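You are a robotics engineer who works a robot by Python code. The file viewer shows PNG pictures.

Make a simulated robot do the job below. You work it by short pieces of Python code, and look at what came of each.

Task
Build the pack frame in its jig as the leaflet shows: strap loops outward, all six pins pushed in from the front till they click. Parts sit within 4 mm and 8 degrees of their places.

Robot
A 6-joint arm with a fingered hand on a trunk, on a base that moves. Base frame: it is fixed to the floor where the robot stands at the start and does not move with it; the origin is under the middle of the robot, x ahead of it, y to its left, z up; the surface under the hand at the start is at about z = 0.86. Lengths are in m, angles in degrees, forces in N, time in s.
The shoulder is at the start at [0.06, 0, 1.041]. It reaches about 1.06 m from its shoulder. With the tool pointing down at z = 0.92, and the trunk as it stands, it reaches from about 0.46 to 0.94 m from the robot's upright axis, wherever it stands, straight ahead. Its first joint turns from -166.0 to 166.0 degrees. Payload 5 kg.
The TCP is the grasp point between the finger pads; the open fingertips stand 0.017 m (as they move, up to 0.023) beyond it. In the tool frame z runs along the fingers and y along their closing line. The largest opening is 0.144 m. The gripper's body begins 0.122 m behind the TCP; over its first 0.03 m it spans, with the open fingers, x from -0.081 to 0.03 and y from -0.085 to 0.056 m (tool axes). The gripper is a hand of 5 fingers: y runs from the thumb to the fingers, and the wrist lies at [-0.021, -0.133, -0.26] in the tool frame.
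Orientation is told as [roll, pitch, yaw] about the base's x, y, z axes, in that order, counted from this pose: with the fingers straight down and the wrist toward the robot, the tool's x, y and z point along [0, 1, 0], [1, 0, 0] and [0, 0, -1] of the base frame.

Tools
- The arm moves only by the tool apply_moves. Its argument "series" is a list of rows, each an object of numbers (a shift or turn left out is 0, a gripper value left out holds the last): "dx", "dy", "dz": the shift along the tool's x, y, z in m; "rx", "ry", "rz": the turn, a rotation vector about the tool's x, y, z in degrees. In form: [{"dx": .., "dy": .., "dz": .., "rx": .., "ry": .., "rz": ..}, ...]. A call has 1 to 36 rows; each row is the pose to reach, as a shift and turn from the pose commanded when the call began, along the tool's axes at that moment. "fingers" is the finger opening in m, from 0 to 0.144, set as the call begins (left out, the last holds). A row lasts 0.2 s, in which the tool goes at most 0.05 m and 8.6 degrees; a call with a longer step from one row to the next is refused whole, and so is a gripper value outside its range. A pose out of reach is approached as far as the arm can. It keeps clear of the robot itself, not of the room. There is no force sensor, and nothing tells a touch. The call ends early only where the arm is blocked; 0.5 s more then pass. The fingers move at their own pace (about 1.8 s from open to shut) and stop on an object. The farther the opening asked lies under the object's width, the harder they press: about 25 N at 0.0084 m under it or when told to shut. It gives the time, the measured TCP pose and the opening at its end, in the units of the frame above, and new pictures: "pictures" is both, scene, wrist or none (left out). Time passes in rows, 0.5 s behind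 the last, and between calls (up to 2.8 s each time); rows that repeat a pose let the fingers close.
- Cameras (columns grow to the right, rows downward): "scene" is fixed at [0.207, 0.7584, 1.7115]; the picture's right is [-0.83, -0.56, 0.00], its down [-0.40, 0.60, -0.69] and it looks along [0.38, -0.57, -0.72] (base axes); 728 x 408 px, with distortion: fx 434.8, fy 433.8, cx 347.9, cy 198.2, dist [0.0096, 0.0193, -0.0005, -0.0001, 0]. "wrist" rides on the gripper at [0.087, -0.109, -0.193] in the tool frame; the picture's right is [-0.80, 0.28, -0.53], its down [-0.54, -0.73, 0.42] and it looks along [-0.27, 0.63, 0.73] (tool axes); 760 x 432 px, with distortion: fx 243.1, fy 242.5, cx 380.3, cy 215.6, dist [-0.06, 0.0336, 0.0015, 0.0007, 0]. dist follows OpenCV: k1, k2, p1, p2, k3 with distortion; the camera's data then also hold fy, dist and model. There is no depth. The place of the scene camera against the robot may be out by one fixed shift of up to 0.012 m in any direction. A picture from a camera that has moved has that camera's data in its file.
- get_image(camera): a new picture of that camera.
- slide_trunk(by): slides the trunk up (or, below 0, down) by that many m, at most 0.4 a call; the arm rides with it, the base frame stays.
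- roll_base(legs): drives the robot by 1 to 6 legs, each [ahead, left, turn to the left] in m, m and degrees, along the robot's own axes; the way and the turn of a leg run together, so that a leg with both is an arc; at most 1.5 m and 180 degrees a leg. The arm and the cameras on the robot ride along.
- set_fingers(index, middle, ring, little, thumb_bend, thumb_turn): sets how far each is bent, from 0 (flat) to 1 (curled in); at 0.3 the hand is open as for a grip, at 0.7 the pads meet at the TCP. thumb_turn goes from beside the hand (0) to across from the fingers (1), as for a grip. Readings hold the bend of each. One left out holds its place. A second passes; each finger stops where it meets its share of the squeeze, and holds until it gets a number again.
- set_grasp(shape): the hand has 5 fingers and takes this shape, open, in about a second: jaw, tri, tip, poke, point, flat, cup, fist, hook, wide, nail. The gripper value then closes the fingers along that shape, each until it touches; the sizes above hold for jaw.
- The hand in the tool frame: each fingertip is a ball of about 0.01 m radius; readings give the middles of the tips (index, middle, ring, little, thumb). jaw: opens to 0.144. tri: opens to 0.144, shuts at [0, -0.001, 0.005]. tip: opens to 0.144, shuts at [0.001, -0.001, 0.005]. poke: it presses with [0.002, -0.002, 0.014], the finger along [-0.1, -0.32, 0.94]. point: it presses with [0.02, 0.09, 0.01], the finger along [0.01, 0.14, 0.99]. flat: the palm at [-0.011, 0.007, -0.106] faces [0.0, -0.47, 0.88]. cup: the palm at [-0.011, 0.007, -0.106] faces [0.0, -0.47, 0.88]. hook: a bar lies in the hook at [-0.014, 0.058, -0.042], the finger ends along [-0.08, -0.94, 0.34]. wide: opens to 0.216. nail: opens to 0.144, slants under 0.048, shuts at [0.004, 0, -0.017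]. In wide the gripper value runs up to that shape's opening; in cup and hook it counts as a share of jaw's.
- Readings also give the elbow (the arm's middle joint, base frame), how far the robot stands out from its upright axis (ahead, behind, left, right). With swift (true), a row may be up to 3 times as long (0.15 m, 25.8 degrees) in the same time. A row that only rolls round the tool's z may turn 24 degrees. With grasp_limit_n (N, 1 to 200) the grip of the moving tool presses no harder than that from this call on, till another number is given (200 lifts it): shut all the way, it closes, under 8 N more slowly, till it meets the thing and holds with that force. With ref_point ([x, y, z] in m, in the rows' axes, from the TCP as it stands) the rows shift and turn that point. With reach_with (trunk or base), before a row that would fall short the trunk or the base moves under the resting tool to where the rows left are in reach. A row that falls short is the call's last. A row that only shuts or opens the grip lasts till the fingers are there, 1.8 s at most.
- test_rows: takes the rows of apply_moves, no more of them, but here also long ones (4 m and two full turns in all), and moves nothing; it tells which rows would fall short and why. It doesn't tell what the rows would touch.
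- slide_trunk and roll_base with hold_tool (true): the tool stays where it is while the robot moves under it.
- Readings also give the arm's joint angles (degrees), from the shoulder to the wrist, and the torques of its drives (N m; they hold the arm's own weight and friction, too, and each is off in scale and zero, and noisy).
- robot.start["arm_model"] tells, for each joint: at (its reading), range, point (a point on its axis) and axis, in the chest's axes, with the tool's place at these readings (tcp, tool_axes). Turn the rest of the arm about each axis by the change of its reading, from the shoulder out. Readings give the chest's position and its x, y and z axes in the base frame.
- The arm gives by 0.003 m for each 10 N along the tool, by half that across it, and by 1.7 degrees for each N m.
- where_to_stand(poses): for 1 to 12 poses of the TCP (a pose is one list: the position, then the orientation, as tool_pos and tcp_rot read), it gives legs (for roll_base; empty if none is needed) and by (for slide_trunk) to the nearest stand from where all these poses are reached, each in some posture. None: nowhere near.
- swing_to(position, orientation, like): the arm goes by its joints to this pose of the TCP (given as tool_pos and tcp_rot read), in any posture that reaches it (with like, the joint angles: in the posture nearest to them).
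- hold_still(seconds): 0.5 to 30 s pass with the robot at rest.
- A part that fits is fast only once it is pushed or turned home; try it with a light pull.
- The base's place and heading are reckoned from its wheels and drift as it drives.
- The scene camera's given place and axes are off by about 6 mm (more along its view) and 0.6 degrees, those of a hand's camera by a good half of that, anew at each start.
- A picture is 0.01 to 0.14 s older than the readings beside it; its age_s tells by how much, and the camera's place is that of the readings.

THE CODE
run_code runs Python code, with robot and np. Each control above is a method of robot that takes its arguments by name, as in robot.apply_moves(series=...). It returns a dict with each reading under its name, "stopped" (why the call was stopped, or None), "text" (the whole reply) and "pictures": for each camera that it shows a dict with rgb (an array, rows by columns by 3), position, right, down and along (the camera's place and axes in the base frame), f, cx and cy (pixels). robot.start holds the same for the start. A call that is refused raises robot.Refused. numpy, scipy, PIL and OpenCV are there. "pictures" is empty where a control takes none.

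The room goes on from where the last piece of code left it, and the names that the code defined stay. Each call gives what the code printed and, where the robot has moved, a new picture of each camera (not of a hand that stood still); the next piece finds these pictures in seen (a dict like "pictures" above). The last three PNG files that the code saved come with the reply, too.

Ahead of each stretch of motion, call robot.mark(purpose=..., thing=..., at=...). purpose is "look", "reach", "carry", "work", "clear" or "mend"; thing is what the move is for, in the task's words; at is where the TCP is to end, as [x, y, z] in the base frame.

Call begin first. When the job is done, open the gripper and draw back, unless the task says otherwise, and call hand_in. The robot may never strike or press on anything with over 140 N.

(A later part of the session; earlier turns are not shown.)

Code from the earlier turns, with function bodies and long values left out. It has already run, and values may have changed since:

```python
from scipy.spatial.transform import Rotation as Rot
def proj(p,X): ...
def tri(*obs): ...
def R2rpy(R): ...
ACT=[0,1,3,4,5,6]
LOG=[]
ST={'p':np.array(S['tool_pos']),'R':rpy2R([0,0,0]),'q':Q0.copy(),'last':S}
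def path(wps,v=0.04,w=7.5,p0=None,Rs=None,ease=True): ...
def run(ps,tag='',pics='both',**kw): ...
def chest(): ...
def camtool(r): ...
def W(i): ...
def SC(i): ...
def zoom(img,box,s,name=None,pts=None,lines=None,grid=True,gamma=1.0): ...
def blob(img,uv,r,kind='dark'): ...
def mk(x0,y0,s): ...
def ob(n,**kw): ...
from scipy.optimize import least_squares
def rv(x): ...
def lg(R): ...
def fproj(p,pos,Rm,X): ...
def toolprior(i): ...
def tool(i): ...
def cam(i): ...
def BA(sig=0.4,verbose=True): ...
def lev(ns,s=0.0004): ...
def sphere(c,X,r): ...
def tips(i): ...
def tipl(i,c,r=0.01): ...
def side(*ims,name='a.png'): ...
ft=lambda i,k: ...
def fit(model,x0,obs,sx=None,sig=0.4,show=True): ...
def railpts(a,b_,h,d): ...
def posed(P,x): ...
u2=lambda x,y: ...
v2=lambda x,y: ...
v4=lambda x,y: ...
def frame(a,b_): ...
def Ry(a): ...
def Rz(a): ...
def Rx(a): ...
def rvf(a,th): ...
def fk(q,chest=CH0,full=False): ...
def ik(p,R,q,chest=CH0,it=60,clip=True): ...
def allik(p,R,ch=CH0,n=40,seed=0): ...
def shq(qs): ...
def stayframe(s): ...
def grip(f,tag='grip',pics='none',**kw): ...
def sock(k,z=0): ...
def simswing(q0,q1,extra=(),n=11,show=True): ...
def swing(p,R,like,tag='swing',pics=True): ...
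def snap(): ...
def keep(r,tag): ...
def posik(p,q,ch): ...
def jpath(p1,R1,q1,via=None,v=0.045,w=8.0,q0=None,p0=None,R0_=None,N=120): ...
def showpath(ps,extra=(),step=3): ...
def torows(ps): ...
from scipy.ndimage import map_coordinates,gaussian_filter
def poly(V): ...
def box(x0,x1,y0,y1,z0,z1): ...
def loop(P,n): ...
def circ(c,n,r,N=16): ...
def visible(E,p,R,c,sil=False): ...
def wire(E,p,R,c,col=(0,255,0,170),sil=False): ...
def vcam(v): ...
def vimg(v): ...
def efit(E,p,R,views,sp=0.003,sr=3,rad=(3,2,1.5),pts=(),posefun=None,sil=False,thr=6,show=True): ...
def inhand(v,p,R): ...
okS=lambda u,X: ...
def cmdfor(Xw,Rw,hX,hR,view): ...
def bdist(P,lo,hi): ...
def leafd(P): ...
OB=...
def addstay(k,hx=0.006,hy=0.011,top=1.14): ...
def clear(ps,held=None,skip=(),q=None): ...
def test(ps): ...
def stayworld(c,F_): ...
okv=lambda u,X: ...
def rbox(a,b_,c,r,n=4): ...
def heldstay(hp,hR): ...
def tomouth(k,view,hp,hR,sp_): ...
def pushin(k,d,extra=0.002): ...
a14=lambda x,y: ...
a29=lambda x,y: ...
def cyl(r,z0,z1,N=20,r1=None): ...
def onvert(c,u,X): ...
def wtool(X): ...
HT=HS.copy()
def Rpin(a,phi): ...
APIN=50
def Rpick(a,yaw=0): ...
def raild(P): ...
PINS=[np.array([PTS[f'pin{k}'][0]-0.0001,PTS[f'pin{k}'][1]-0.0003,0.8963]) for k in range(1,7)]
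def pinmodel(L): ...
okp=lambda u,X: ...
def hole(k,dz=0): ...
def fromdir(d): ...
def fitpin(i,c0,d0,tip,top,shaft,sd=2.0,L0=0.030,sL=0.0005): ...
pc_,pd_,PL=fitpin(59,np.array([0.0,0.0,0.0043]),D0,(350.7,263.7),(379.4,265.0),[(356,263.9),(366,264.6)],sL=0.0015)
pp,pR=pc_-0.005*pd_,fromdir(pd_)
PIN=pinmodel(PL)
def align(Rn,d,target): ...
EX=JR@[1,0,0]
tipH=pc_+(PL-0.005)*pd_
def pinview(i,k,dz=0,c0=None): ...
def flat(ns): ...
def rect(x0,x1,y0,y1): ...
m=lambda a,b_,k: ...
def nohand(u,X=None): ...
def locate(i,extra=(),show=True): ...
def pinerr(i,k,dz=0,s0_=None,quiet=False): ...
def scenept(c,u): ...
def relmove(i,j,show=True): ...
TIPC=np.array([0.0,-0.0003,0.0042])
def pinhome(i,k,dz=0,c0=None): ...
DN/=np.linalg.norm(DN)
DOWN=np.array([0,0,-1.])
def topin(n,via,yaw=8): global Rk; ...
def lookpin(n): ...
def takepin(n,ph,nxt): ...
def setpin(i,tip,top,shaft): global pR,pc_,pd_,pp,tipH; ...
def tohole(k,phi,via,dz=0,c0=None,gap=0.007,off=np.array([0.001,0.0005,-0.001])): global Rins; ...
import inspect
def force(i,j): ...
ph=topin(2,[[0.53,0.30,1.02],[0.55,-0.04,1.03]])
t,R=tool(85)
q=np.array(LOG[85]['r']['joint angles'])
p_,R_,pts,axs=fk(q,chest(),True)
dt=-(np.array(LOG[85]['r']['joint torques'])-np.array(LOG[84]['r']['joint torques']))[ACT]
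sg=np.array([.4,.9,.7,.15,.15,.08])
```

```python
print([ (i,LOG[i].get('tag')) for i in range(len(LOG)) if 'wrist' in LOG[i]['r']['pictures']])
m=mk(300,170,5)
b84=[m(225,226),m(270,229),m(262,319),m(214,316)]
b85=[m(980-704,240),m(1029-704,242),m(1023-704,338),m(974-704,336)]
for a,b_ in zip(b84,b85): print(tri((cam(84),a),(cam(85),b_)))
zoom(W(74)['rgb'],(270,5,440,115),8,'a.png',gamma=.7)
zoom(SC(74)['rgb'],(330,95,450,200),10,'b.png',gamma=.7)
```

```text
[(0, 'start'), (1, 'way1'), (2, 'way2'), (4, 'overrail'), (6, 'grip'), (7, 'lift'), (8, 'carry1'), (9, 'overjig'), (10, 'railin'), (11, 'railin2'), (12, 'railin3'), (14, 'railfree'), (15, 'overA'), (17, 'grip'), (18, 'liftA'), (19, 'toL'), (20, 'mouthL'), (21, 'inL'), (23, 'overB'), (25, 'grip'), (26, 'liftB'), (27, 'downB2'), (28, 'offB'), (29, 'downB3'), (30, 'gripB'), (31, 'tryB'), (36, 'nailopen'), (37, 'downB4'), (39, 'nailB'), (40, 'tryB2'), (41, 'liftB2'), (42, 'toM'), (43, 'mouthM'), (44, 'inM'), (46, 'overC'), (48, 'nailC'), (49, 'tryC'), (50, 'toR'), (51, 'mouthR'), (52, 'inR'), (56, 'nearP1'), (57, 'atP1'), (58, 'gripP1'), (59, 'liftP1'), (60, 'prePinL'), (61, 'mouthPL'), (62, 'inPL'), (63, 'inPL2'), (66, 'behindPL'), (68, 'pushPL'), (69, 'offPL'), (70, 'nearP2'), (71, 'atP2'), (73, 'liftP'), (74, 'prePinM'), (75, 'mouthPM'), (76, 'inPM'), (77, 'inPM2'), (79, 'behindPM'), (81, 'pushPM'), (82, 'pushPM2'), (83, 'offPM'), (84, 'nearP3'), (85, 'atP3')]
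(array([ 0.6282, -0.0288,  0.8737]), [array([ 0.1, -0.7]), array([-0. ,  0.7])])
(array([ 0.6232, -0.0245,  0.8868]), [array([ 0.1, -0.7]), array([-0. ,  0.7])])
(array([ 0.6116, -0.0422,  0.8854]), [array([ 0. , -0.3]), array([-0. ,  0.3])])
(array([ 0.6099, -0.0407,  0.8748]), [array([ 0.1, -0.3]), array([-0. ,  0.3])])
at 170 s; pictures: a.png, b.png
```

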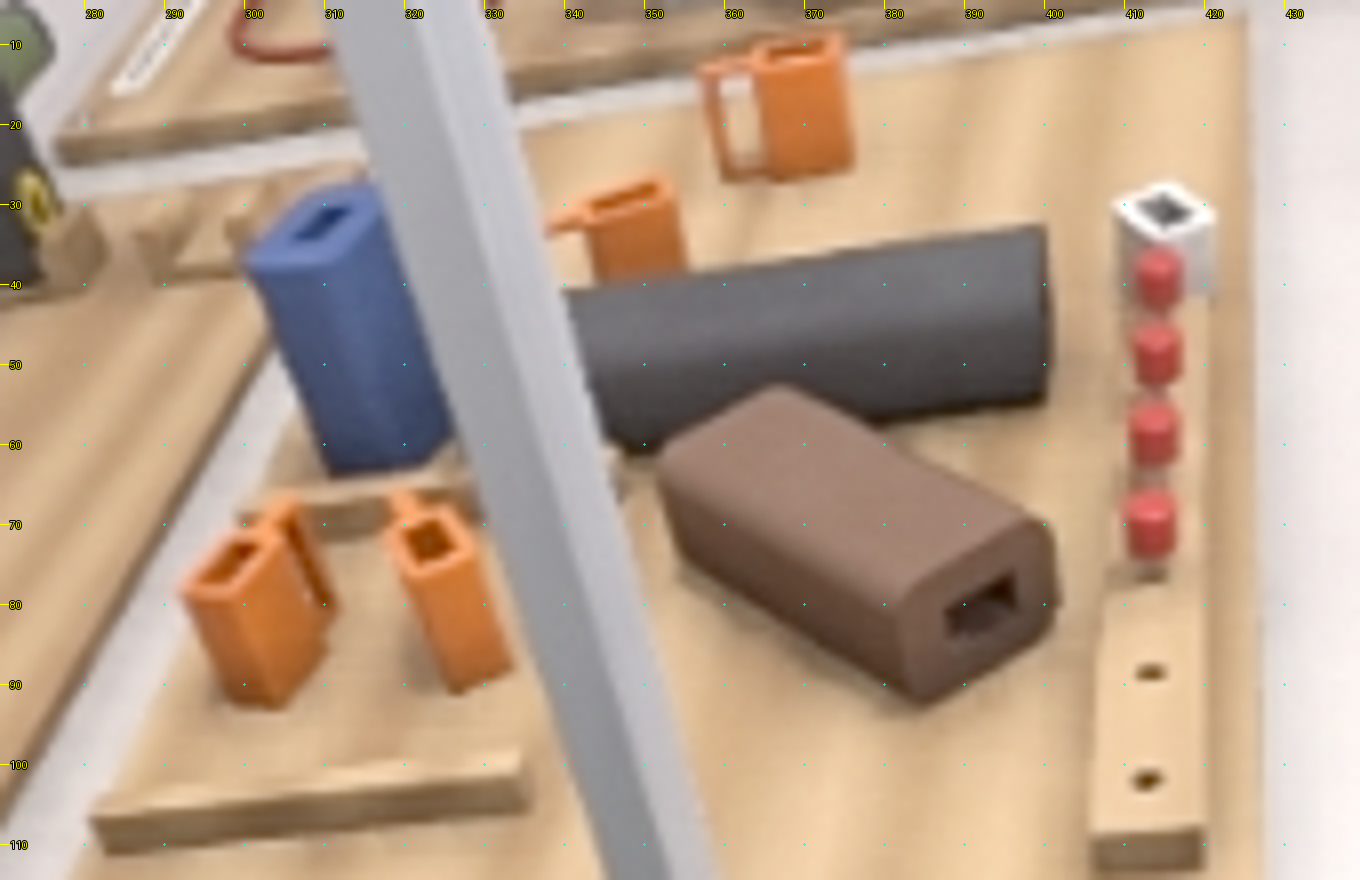

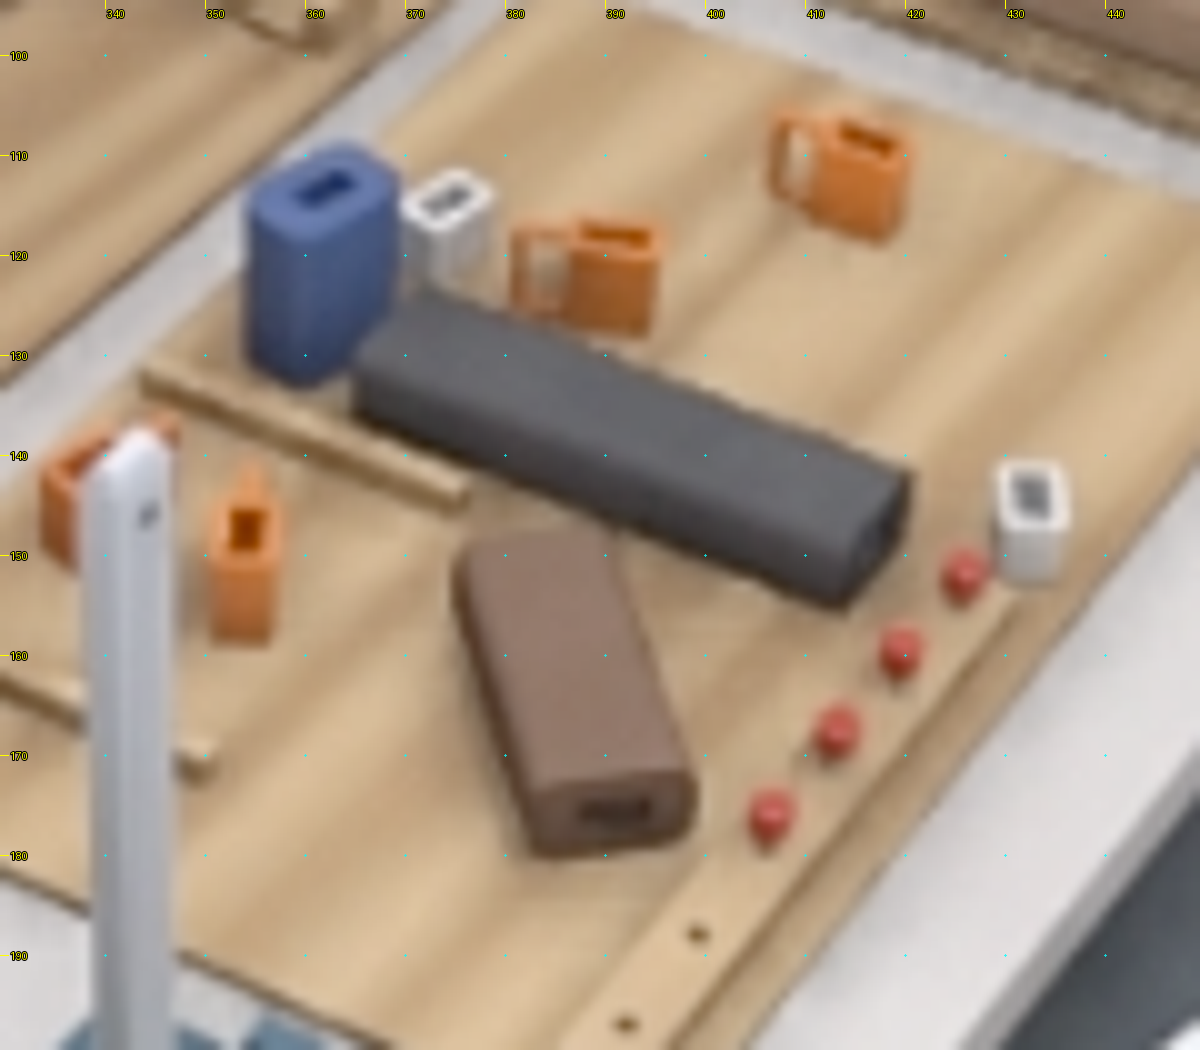

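```python
def pad(L,w=0.044,h=0.028,r=0.008):
    E=rbox(L/2,w/2,h/2,r)
    for s in(1,-1): E=E+loop([[s*L/2,0.011*a,0.006*b_] for a,b_ in((1,1),(1,-1),(-1,-1),(-1,1))],[s,0,0])
    return E
pb=np.array([0.618,-0.034,0.8804])+0.045*np.array([0.77,-0.64,0]);Rb=Rz(-39.7)
V=[(74,lambda u,X:u[0]>350),(84,nohand),('S74',None),(70,nohand),(56,nohand)]
for L in(0.085,0.09,0.095):
    p_,R_=efit(pad(L),np.array([0.618,-0.034,0.8804])+L/2*np.array([0.77,-0.64,0]),Rb,V,sp=0.003,sr=2,sil=False)
    print(L,p_,R2rpy(R_) if 0 else np.degrees(Rot.from_matrix(R_).as_rotvec()))
L=0.09;pb,Rb=efit(pad(L),pb,Rb,V,sp=0.003,sr=2)
pk,Rk_=efit(pad(0.168),np.array([0.692,-0.17,0.8804]),Rz(0),[(74,lambda u,X:u[0]>350 and u[1]<54),('S74',None),(46,nohand),(23,nohand)],sp=0.003,sr=2);print(pk,np.degrees(Rot.from_matrix(Rk_).as_rotvec()))
ims=[]
for v in (74,84,46,'S74'):
    c=vcam(v);u=proj(c,np.array([0.665,-0.11,0.88]));x0,y0=int(u[0])-60,max(0,int(u[1])-60)
    ims.append(zoom(vimg(v),(x0,y0,x0+120,y0+120),7,gamma=.7,lines=wire(pad(L),pb,Rb,c)+wire(pad(0.168),pk,Rk_,c)))
side(*ims[:2]);side(*ims[2:],name='b.png')
```

```text
efit [(74, 63, 0.69), (84, 34, 0.47), ('S74', 54, 0.42), (70, 28, 0.33), (56, 6, 0.85)] d [-5.7  3.7 -0.4] [ 0.58  2.77 -4.08] sd [0.51 0.52 0.38] [0.86 0.58 0.38] []
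0.085 [ 0.6451 -0.0575  0.88  ] [ -0.4024   2.8725 -43.7753]
efit [(74, 61, 0.63), (84, 32, 0.53), ('S74', 49, 0.57), (70, 26, 0.31), (56, 8, 0.95)] d [-4.7  2.9  0.9] [-1.35  1.39 -3.83] sd [0.56 0.56 0.42] [0.93 0.66 0.39] []
0.09 [ 0.6479 -0.0599  0.8813] [ -1.7783   0.8684 -43.5221]
efit [(74, 65, 0.66), (84, 33, 0.62), ('S74', 51, 0.56), (70, 28, 0.37), (56, 6, 0.77)] d [-5.3  2.8  0.9] [-1.46  1.52 -4.09] sd [0.49 0.55 0.42] [0.9  0.64 0.41] []
0.095 [ 0.6493 -0.0616  0.8813] [ -1.9389   0.9581 -43.7808]
efit [(74, 61, 0.63), (84, 32, 0.53), ('S74', 49, 0.57), (70, 26, 0.31), (56, 8, 0.95)] d [-4.7  2.9  0.9] [-1.35  1.39 -3.83] sd [0.56 0.56 0.42] [0.93 0.66 0.39] []
efit [(74, 45, 0.51), ('S74', 104, 0.46), (23, 135, 0.23)] d [ 0.5 -2.6 -4.9] [0.68 0.96 1.3 ] sd [0.12 0.09 0.36] [0.82 0.36 0.09] []
[ 0.6925 -0.1726  0.8755] [0.6819 0.9599 1.2969]
at 170 s; pictures: a.png, b.png
```

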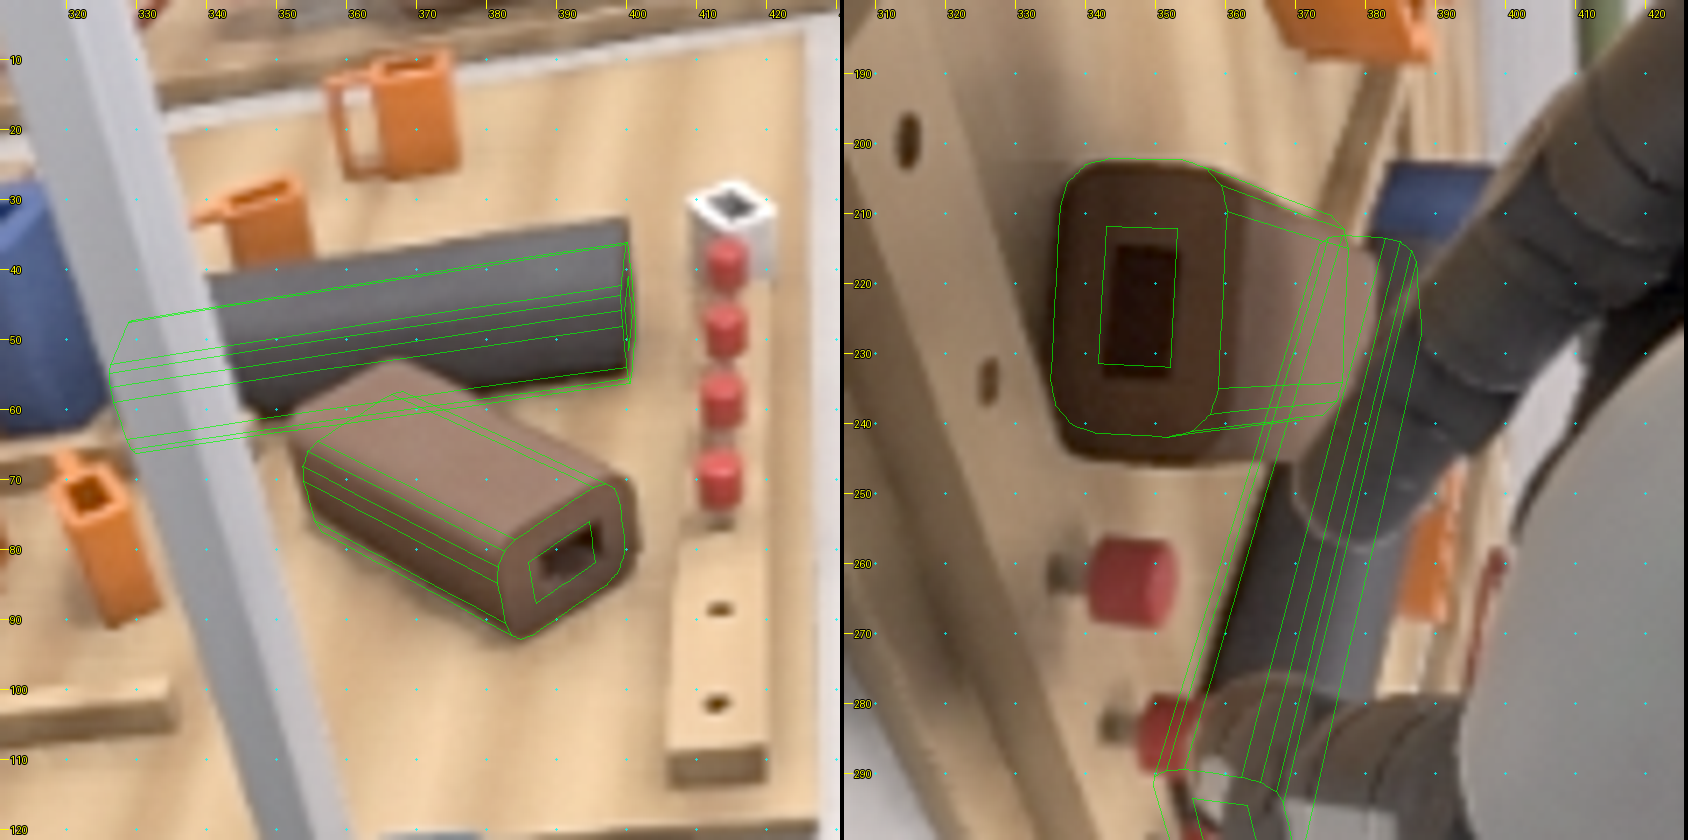

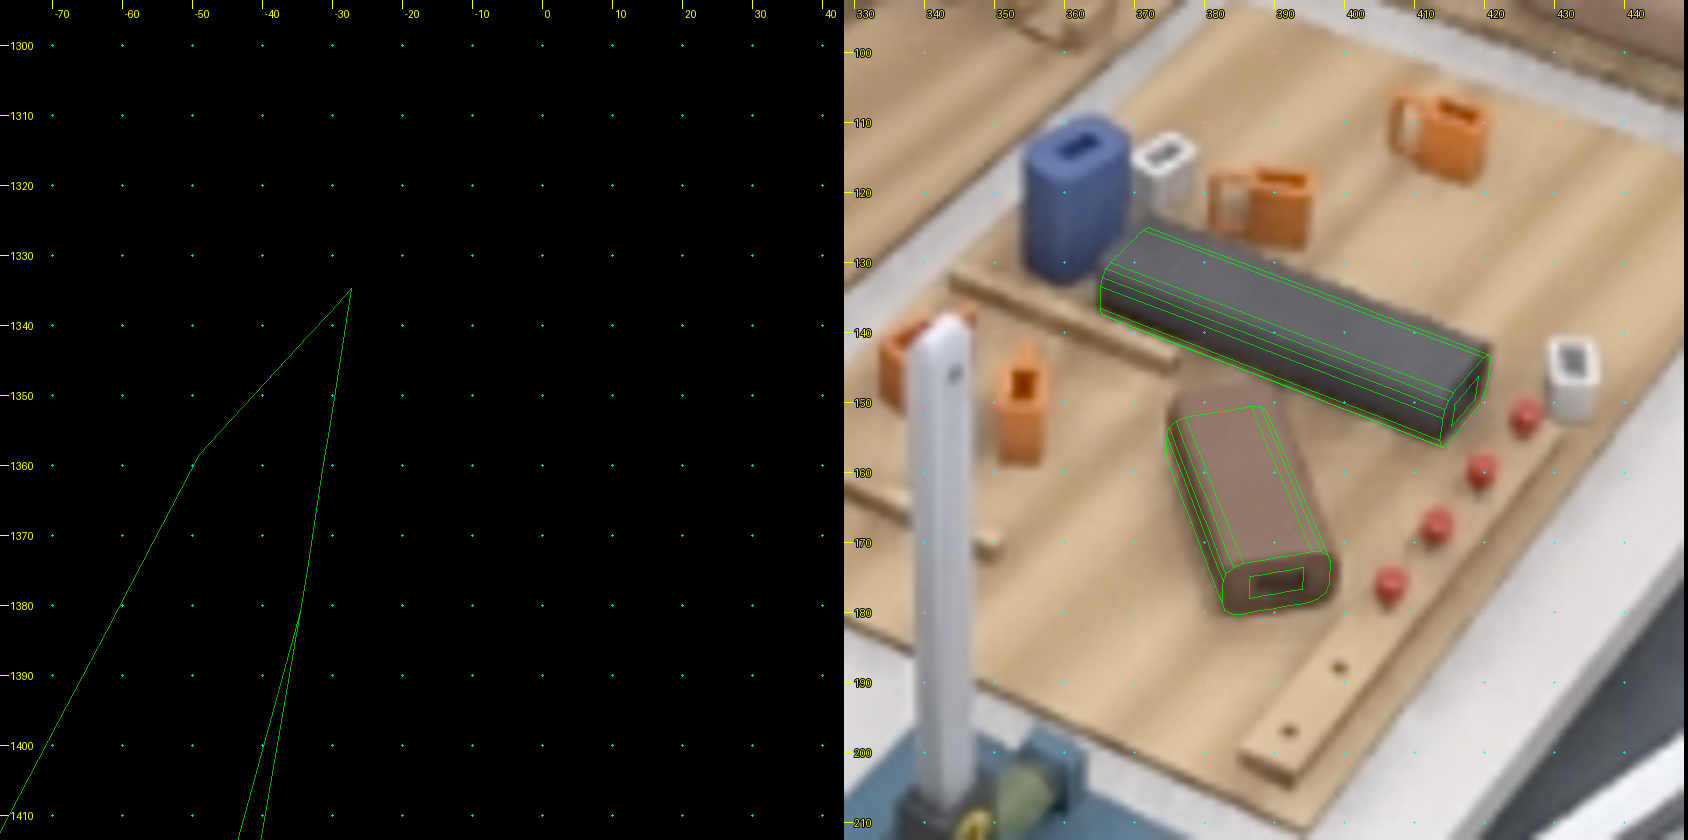

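```python
def gfit(build,x0,sx,views,rad=(4,3,2,1.5),thr=6,sil=False,pts=(),show=True):
    """build(x,view)->(E,p,R) with the same edge list for all x; fits x to image edges"""
    x0=np.array(x0,float);x=x0.copy();sx=np.array(sx,float);cs={v:vcam(v) for v in [a[0] for a in views]+[a[0] for a in pts]}
    def prw(v,X):
        c=cs[v];return fproj(c,c['position'],np.c_[c['right'],c['down'],c['along']],X)
    for r_ in rad:
        M=[]
        for v,ok in views:
            img=gaussian_filter(vimg(v).astype(float)**0.7*5.3,(0.5,0.5,0));E,pw,Rw=build(x,v);idx={id(e[0]):k for k,e in enumerate(E)};rows=[]
            for k,e in enumerate(E):
                if not list(visible([e],pw,Rw,cs[v],sil)):continue
                a,b_=pw+Rw@e[0],pw+Rw@e[1];L=np.linalg.norm(np.diff(prw(v,np.array([a,b_])),axis=0));n=max(1,int(L/3))
                if L<1.2 or L>2000: continue
                S=(np.arange(n)+.5)/n;X=a+np.outer(S,b_-a);u=prw(v,X);t=prw(v,X+(b_-a)*0.01)-u;t/=np.linalg.norm(t,axis=1)[:,None];nn=np.c_[-t[:,1],t[:,0]]
                for sk,Xk,uk,nk,tk in zip(S,X,u,nn,t):
                    if not(4<uk[0]<img.shape[1]-4 and 4<uk[1]<img.shape[0]-4) or (ok and not ok(uk,Rw.T@(Xk-pw))):continue
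                    s=np.arange(-r_-.5,r_+.51,.25);pr_=0
                    for o in(-.7,0,.7):
                        q=uk+o*tk+np.outer(s,nk);pr_=pr_+np.array([map_coordinates(img[...,ch],[q[:,1],q[:,0]],order=1) for ch in range(3)]).T/3
                    gm=np.linalg.norm(pr_[4:]-pr_[:-4],axis=1);sm=s[2:-2];j=np.argmax(gm*np.exp(-sm**2/(4*r_**2)))
                    while 0<j<len(gm)-1 and max(gm[j-1],gm[j+1])>gm[j]: j+=1 if gm[j+1]>gm[j-1] else -1
                    if gm[j]<thr or j in(0,len(gm)-1):continue
                    lo,hi=max(0,j-3),min(len(gm),j+4);ww=np.clip(gm[lo:hi]-0.7*gm[j],0,None)
                    rows.append((k,sk,nk,uk+nk*(ww@sm[lo:hi])/ww.sum()))
            if rows:M.append((v,*[np.array(a) for a in zip(*rows)]))
        def errs(x):
            out=[]
            for v,k,s,N,U in M:
                E,pw,Rw=build(x,v);A=np.array([e[0] for e in E])[k];B=np.array([e[1] for e in E])[k]
                out.append(((prw(v,pw+(A+(B-A)*s[:,None])@Rw.T)-U)*N).sum(1))
            return out
        def res(x):
            e=np.concatenate(errs(x)+[[]])/0.35;o=[]
            for v,X,uv,s in pts:
                E,pw,Rw=build(x,v);o.append((prw(v,np.array([pw+Rw@X]))[0]-uv)/s)
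            return np.concatenate([np.sign(e)*np.sqrt(np.log1p(e*e))*0.6]+o+[(x-x0)/sx])
        s=least_squares(res,x,x_scale=sx);x=s.x
    sd=np.sqrt(np.diag(np.linalg.inv(s.jac.T@s.jac)))
    if show:print('gfit',[(m_[0],len(e),float(np.median(np.abs(e)).round(2))) for m_,e in zip(M,errs(x))],'\n  x',x.round(4),'sd',sd.round(4))
    return x
def prism(P,a):
    """outline P (y,z) ccw, drawn along x from -a to a; long edges count as silhouettes only where the outline is nearly straight"""
    P=np.array(P,float);n=len(P);N=[];E=[]
    for k in range(n):
        d=P[(k+1)%n]-P[k];N.append(np.array([0,d[1],-d[0]])/np.linalg.norm(d))
    for k in range(n):
        E.append((np.r_[-a,P[k]],np.r_[a,P[k]],[N[k-1],N[k]]))
        for s in(1,-1):E.append((np.r_[s*a,P[k]],np.r_[s*a,P[(k+1)%n]],[N[k],np.array([s,0.,0])]))
    return E
def rrect(w,h,r,n=4): return [[sy*(w/2-r)+r*np.cos(t+k*np.pi/2),sz*(h/2-r)+r*np.sin(t+k*np.pi/2)] for k,(sy,sz) in enumerate(((1,1),(-1,1),(-1,-1),(1,-1))) for t in np.linspace(0,np.pi/2,n)]
def pad(L,w,h,r,bw=0.022,bh=0.012):
    E=prism(rrect(w,h,r),L/2)
    for s in(1,-1): E=E+loop([[s*L/2,bw/2*a,bh/2*b_] for a,b_ in((1,1),(1,-1),(-1,-1),(-1,1))],[s,0,0])
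    return E
bl=lambda x,v:(pad(*x[3:7]),np.array([x[0],x[1],0.8664+x[5]/2]),Rz(x[2]))
xb=gfit(bl,[0.650,-0.064,-43.5,0.098,0.049,0.032,0.009],[.003,.003,3,.004,.003,.003,.003],[(74,lambda u,X:u[0]>350),(84,nohand),('S74',None),(70,nohand),(23,nohand),(15,nohand)],sil=True)
xk=gfit(bl,[0.6925,-0.172,1.3,0.168,0.049,0.032,0.009],[.003,.003,3,.004,.003,.003,.003],[(74,lambda u,X:u[0]>350 and u[1]<54),('S74',None),(23,nohand),(15,nohand)],sil=True)
ims=[]
for v in (74,84,23,'S74'):
    c=vcam(v);u=proj(c,np.array([0.665,-0.11,0.88]));x0,y0=int(u[0])-70,max(0,int(u[1])-70)
    ims.append(zoom(vimg(v),(x0,y0,x0+140,y0+140),6,gamma=.7,lines=wire(*bl(xb,v),c,sil=True)+wire(*bl(xk,v),c,sil=True)))
side(*ims[:2]);side(*ims[2:],name='b.png')
```

```text
gfit [(74, 53, 0.16), (84, 46, 0.29), ('S74', 38, 0.28), (70, 33, 0.86)] 
  x [  0.649   -0.0664 -45.5036   0.1026   0.0483   0.0326   0.0092] sd [0.0004 0.0006 0.3395 0.001  0.0004 0.0005 0.0007]
gfit [(74, 29, 0.21), ('S74', 46, 0.22), (23, 165, 0.09), (15, 52, 0.44)] 
  x [ 0.6908 -0.1699  1.5545  0.1677  0.0482  0.0324  0.0088] sd [0.0001 0.     0.0465 0.0003 0.0001 0.0003 0.0007]
at 170 s; pictures: a.png, b.png
```

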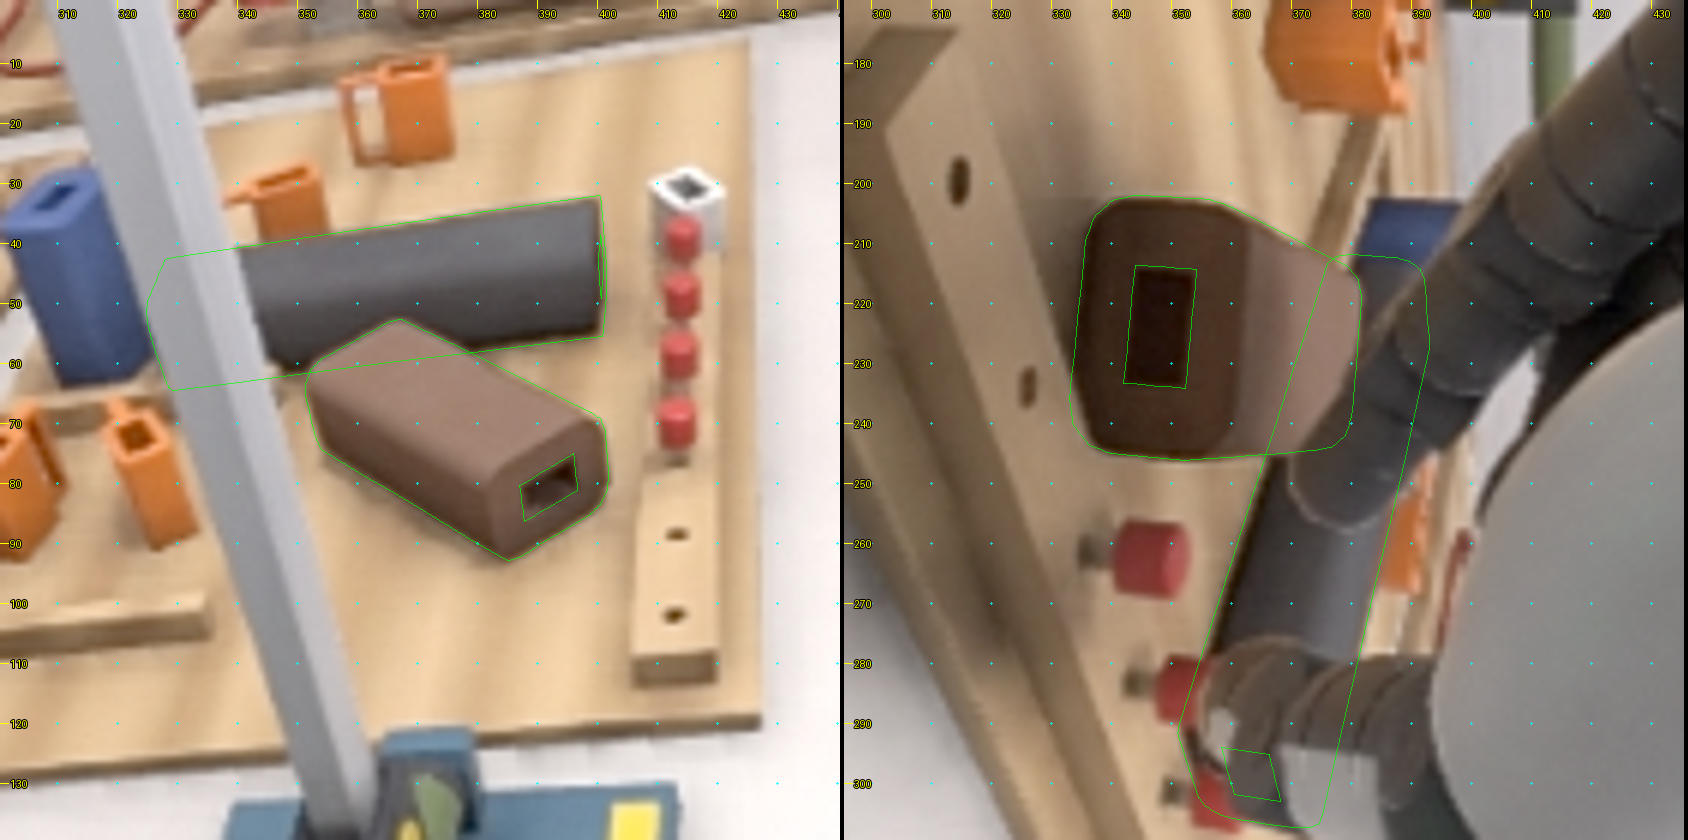

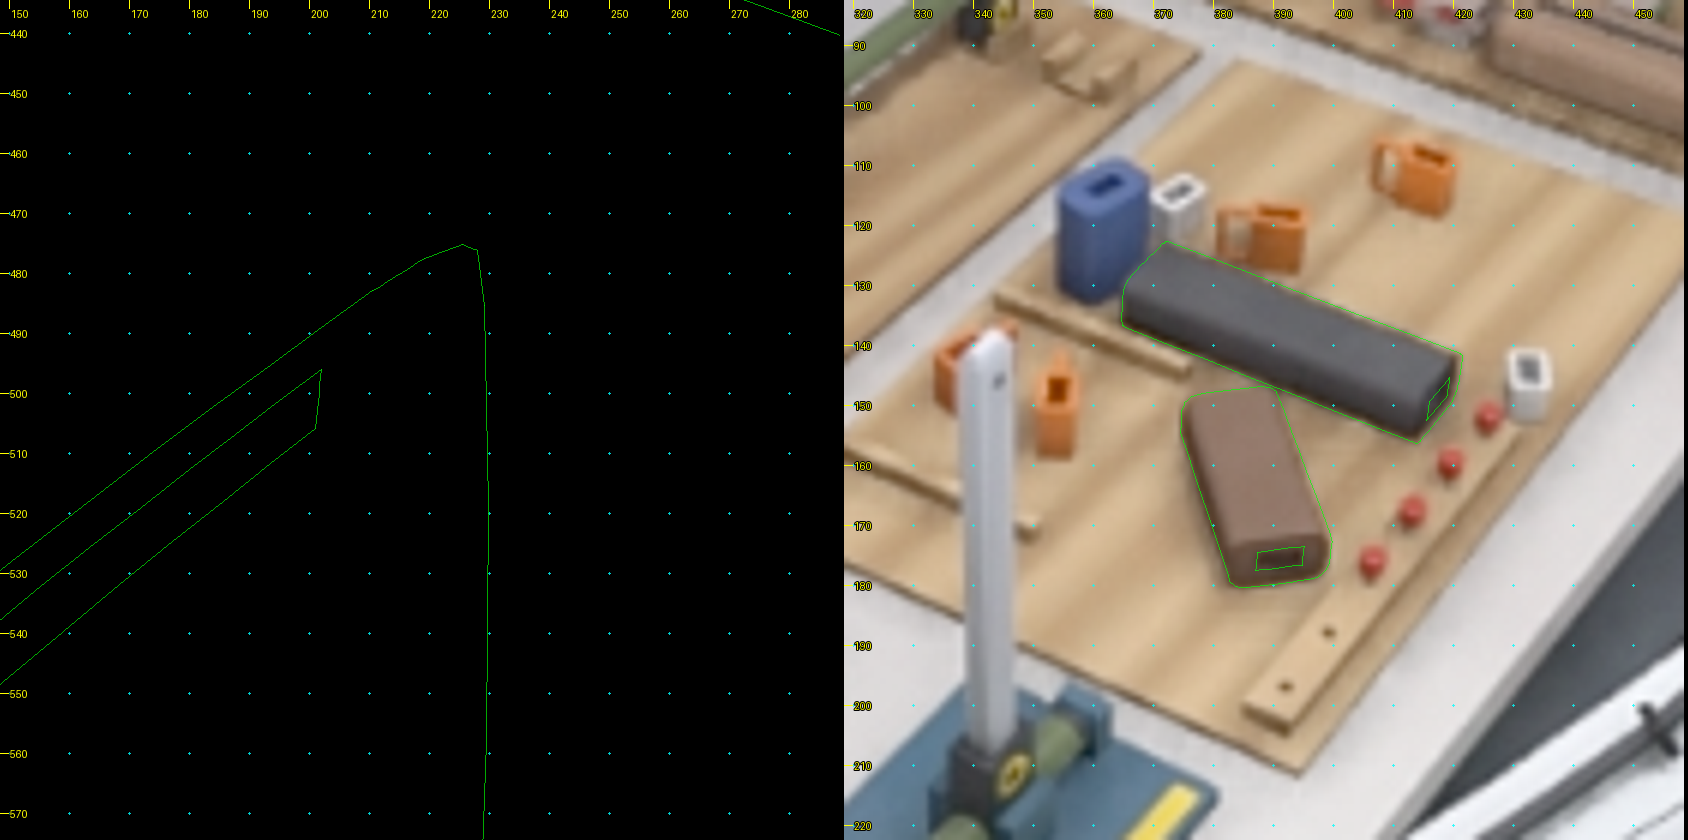

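```python
def obox(c,R,h):
    c=np.array(c);h=np.array(h);return lambda P:bdist((P-c)@R,-h,h)
OB['brown']=obox([xb[0],xb[1],0.8826],Rz(xb[2]),[xb[3]/2,0.024,0.0163]);OB['black']=obox([xk[0],xk[1],0.8826],Rz(xk[2]),[xk[3]/2,0.024,0.0163])
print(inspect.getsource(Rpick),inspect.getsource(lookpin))
Hx=np.r_[HT[3:],[[0.001,0.022,0.0055,0.0098],[0,-0.023,0.004,0.0105],[0.001,0.015,0.017,0.004],[0,-0.017,0.016,0.004],[0.003,0.03,-0.01,0.011],[0.008,0.044,-0.04,0.012]]]
for n in(2,3,4):
    for yaw in(-25,-10,0,8,20,35,50):
        Rk2=align(Rpick(APIN,yaw),DN,DOWN);gp=PINS[n]+[0,0,-0.0047]-Rk2@TIPC;P=gp+Hx[:,:3]@Rk2.T
        d={k:(round(float((OB[k](P)-Hx[:,3]).min()*1e3)),int((OB[k](P)-Hx[:,3]).argmin())) for k in('brown','black')}
        dp=min((np.linalg.norm(P-(PINS[m_]-[0,0,0.005]),axis=1)-Hx[:,3]-0.008).min() for m_ in range(2,6) if m_!=n)
        qs=[q for q in allik(gp,Rk2,chest(),n=8) if q[5]>0]
        print(n,yaw,d,'pins',round(dp*1e3),shq(qs))
```

```text
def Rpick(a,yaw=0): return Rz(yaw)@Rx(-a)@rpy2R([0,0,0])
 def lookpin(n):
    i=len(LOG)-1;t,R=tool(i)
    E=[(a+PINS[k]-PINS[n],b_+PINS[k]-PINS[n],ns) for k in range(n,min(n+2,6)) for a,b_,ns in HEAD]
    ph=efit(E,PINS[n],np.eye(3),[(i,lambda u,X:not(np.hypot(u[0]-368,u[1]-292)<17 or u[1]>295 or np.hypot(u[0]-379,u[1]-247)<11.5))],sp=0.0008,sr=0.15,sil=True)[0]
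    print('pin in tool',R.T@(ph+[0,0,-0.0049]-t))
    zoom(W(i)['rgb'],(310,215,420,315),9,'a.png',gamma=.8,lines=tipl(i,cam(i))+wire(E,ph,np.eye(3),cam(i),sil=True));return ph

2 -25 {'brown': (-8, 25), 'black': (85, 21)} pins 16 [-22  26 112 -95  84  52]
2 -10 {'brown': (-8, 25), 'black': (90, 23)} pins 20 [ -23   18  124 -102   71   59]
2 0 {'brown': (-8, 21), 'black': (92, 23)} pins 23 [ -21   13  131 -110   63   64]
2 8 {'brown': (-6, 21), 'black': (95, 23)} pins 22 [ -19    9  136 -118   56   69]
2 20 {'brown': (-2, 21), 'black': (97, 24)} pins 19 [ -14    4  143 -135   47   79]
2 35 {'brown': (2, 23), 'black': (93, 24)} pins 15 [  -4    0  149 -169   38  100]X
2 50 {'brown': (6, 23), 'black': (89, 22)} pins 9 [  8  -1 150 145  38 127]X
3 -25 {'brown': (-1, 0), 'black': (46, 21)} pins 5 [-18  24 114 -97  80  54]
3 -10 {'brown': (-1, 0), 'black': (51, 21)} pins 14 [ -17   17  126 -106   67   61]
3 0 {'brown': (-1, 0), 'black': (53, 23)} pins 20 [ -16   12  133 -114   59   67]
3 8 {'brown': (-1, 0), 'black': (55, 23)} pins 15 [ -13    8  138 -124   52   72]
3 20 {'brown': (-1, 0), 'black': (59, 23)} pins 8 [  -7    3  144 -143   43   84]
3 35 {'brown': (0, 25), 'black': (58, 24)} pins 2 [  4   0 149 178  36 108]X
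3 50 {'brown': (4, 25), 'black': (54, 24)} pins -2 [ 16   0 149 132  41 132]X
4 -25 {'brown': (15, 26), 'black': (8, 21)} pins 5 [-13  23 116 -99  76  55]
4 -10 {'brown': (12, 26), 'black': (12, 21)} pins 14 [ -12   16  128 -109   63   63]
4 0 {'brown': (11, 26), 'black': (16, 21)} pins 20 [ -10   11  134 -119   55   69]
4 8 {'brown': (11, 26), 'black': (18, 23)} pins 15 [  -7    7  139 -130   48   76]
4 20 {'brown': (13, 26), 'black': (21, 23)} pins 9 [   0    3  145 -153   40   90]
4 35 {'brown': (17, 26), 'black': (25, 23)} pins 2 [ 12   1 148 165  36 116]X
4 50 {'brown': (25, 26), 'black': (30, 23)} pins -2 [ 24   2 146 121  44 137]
at 170 s; pictures: none, as the robot has not moved
```

```python
n=4;Rk=align(Rpick(APIN,4),DN,DOWN);gp=PINS[n]+[0,0,-0.0047]-Rk@TIPC;pre=gp+[0,0,0.028]
p=ST['p'].copy()
ps=path([(p+[0,0,0.036],None,0.02),(p+[0,-0.02,0.042],None,0.025),(pre+[0,0.01,0.012],Rk,0.03),(pre,Rk,0.012)]);clear(ps[3:])
robot.mark(purpose='mend',thing='pin',at=gp.tolist())
if test(ps):
    run(ps,'nearP5',pics='both');ph=lookpin(n)
```

```text
rows 4 ikerr 0.0 qend [  -8.    5.    0.  136. -119.   50.   66.] maxstep 4.0 clear(d,row,sphere) {'table': (0.038, 3, 2), 'tray': (0.006, 3, 2), 'brown': (0.032, 0, 0), 'black': (0.025, 3, 0)}
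every row is in reach
#86 t=172.2 stop=None pos=[0.5744, -0.1212, 0.923] rot=[-49.1, -5.8, 4.1] err_mm=[-0.4 -0.2  0.6] err_deg=[ 0.26 -0.04  0.16] open=0.0262 q=[-8.0, 4.4, 0.0, 136.9, -119.1, 49.3, 66.7] tq=[0.28, -16.35, 0.92, -13.55, -1.42, 1.67, 0.09] chest=[0.0004, 0.0006, 1.0407]
efit [(86, 23, 0.22)] d [0.2 0.2 0.2] [-0.01 -0.    0.01] sd [0.51 0.67 0.31] [0.15 0.15 0.15] []
pin in tool [ 0.0206 -0.0034  0.0225]
at 172 s; pictures: scene, wrist, a.png
```

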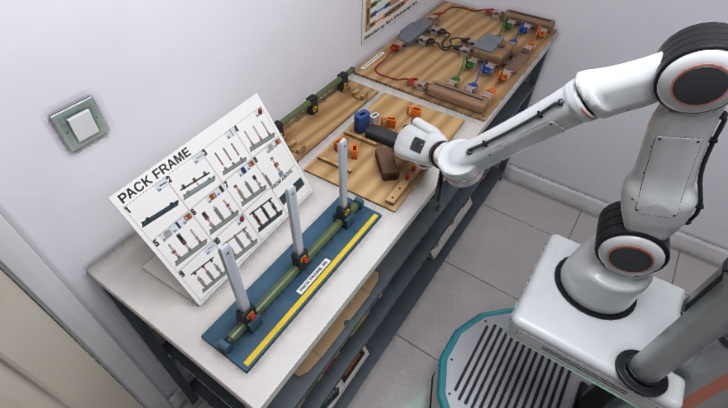

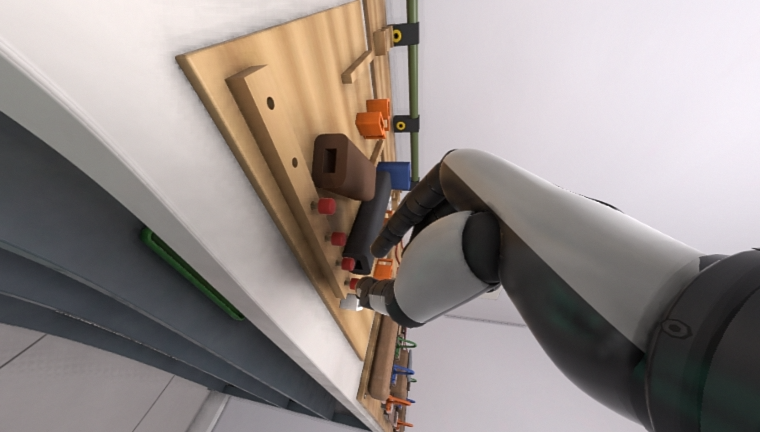

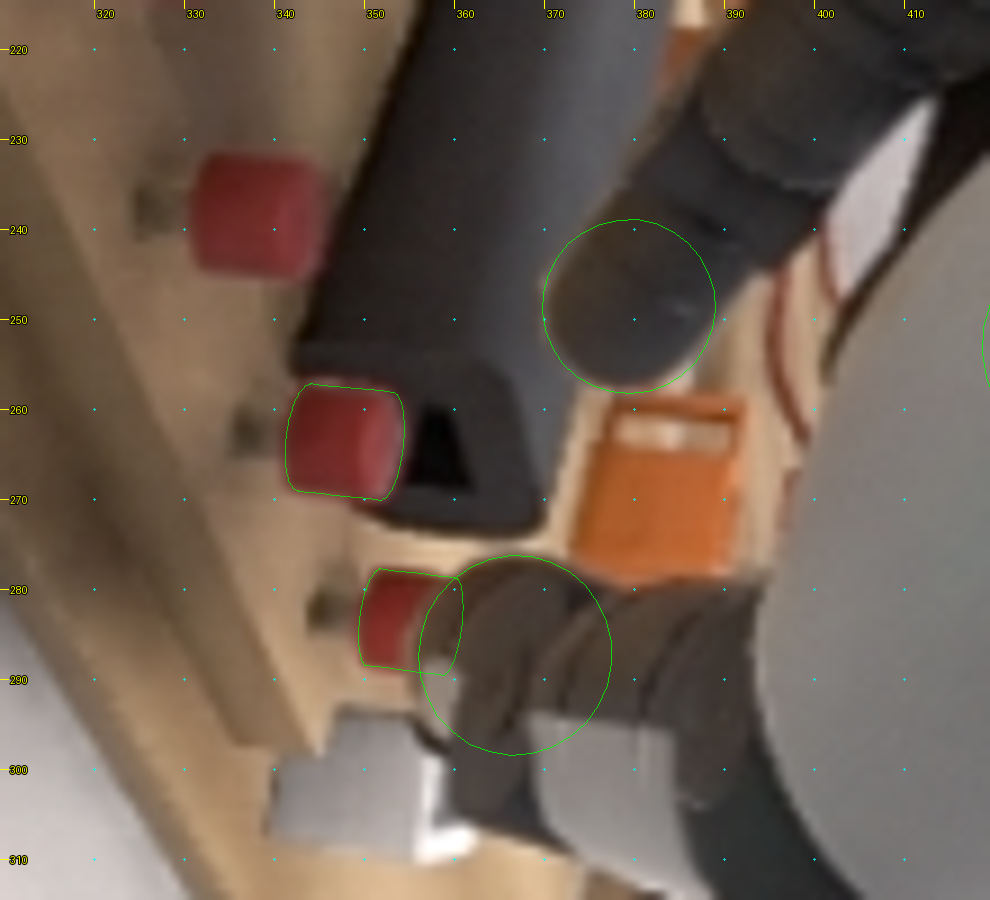

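```python
robot.mark(purpose='reach',thing='pin',at=gp.tolist())
ok=takepin(4,ph,hole('R'))
```

```text
#87 t=173.2 stop=None pos=[0.5738, -0.1235, 0.8959] rot=[-49.6, -5.8, 3.6] err_mm=[-0.8 -2.2  1.1] err_deg=[ 0.04 -0.1  -0.26] open=0.0262 q=[-8.5, 8.7, 0.0, 137.4, -124.0, 52.2, 72.1] tq=[0.42, -18.45, -0.01, -12.49, -1.29, 1.96, 0.09] chest=[0.0006, 0.0006, 1.0407]
efit [(87, 14, 0.14)] d [-0.5 -0.4  0.5] [-0.02  0.    0.  ] sd [0.6  0.76 0.27] [0.3 0.3 0.3] []
off centre mm [ 1.374   0.7411 -0.5019]
#88 t=175.3 stop=None pos=[0.5738, -0.1235, 0.8962] rot=[-49.6, -6.0, 3.7] err_mm=[-0.8 -2.2  1.4] err_deg=[ 0.06 -0.29 -0.16] open=0.0102 q=[-8.4, 8.6, 0.0, 137.4, -124.1, 52.1, 72.2] tq=[0.28, -16.93, 0.79, -12.13, -1.03, 1.81, 0.04] chest=[0.0005, 0.0006, 1.0407]
#89 t=176.7 stop=None pos=[0.5728, -0.1211, 0.9358] rot=[-49.8, -5.5, 3.8] err_mm=[-1.8  0.2  1. ] err_deg=[-0.18  0.19 -0.08] open=0.0102 q=[-8.4, 2.8, 0.0, 136.4, -116.1, 49.7, 62.8] tq=[-0.59, -16.56, 0.64, -13.82, -1.47, 1.59, 0.07] chest=[0.0003, 0.0005, 1.0406]
[0.0017, 0.0125, 0.0065] [0.0013, -0.0169, 0.0039]
at 177 s; pictures: scene, wrist, a.png
```

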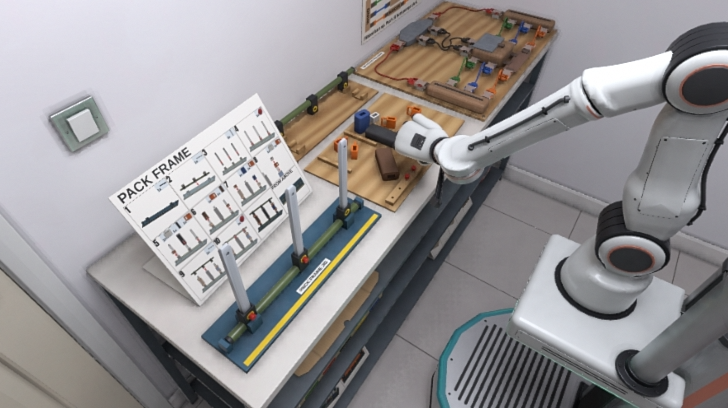

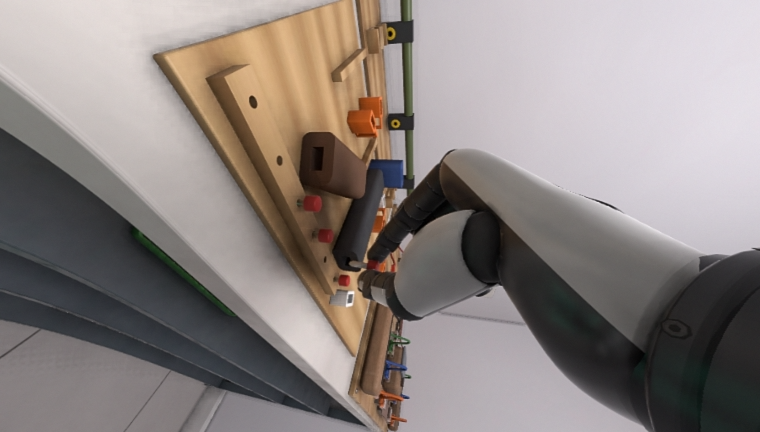

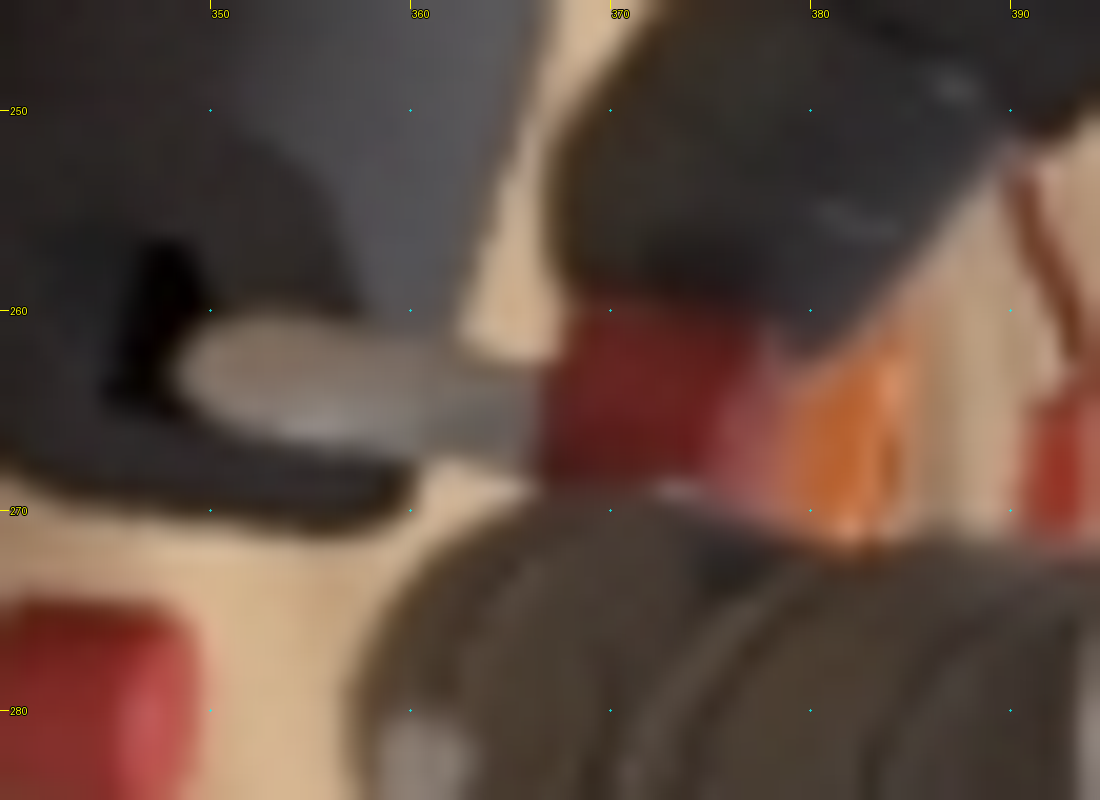

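```python
setpin(89,(348.3,262.9),(377.2,266.2),[(353,263.4),(357.5,264.0),(365,265.2)])
print(pc_,pd_,tipH,DN)
t,R=tool(89)
zoom(W(89)['rgb'],(340,245,395,285),20,'a.png',gamma=.8,lines=wire(PIN,t+R@pp,R@pR,cam(89),sil=True))
for phi in(4,8,10,12,16):
    Ri=align(Rpin(APIN,phi),pd_,EX);end=hole('R')-0.007*EX-Ri@tipH
    print(phi,shq(allik(end-0.02*EX,Ri,chest(),n=10)),'|||',shq(allik(end-0.035*EX,Ri,chest(),n=10)))
```

```text
centre [ 0.0016 -0.0005  0.0058] dir [ 0.7683 -0.1027  0.6318] L 0.0297 tip [ 0.0206 -0.003   0.0214] res [ 0.8  0.2  0.1  0.2  0.3  0.1 -1.   1.6 -0.9  1.5  0.1  0.6 -0.   0.4]
[ 0.0016 -0.0005  0.0058] [ 0.7683 -0.1027  0.6318] [ 0.0205 -0.003   0.0213] [ 0.755 -0.1    0.648]
4 [-43  16 117 149 -80  28] | [-43  16 117 -76  80 162] ||| [-44  15 119 149 -80  29] | [-44  15 119 -76  80 163]
8 [-41  14 119 149 -75  26] | [-41  14 118 -74  75 164] ||| [-43  12 121 149 -76  27] | [-43  12 121 -73  76 165]
10 [-41  13 119 149 -73  25] | [-41  13 119 -72  73 164] ||| [-42  11 121 149 -73  26] | [-42  11 121 -72  73 165]
12 [-40  12 120 148 -71  24] | [-40  12 120 -71  71 165] ||| [-41  10 122 149 -71  25] | [-41  10 122 -70  71 166]
16 [-38  10 122 149 -66  22] | [-38  10 121 -67  66 166] ||| [-40   8 124 149 -67  23] | [-40   8 124 -67  67 167]
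at 177 s; pictures: a.png
```

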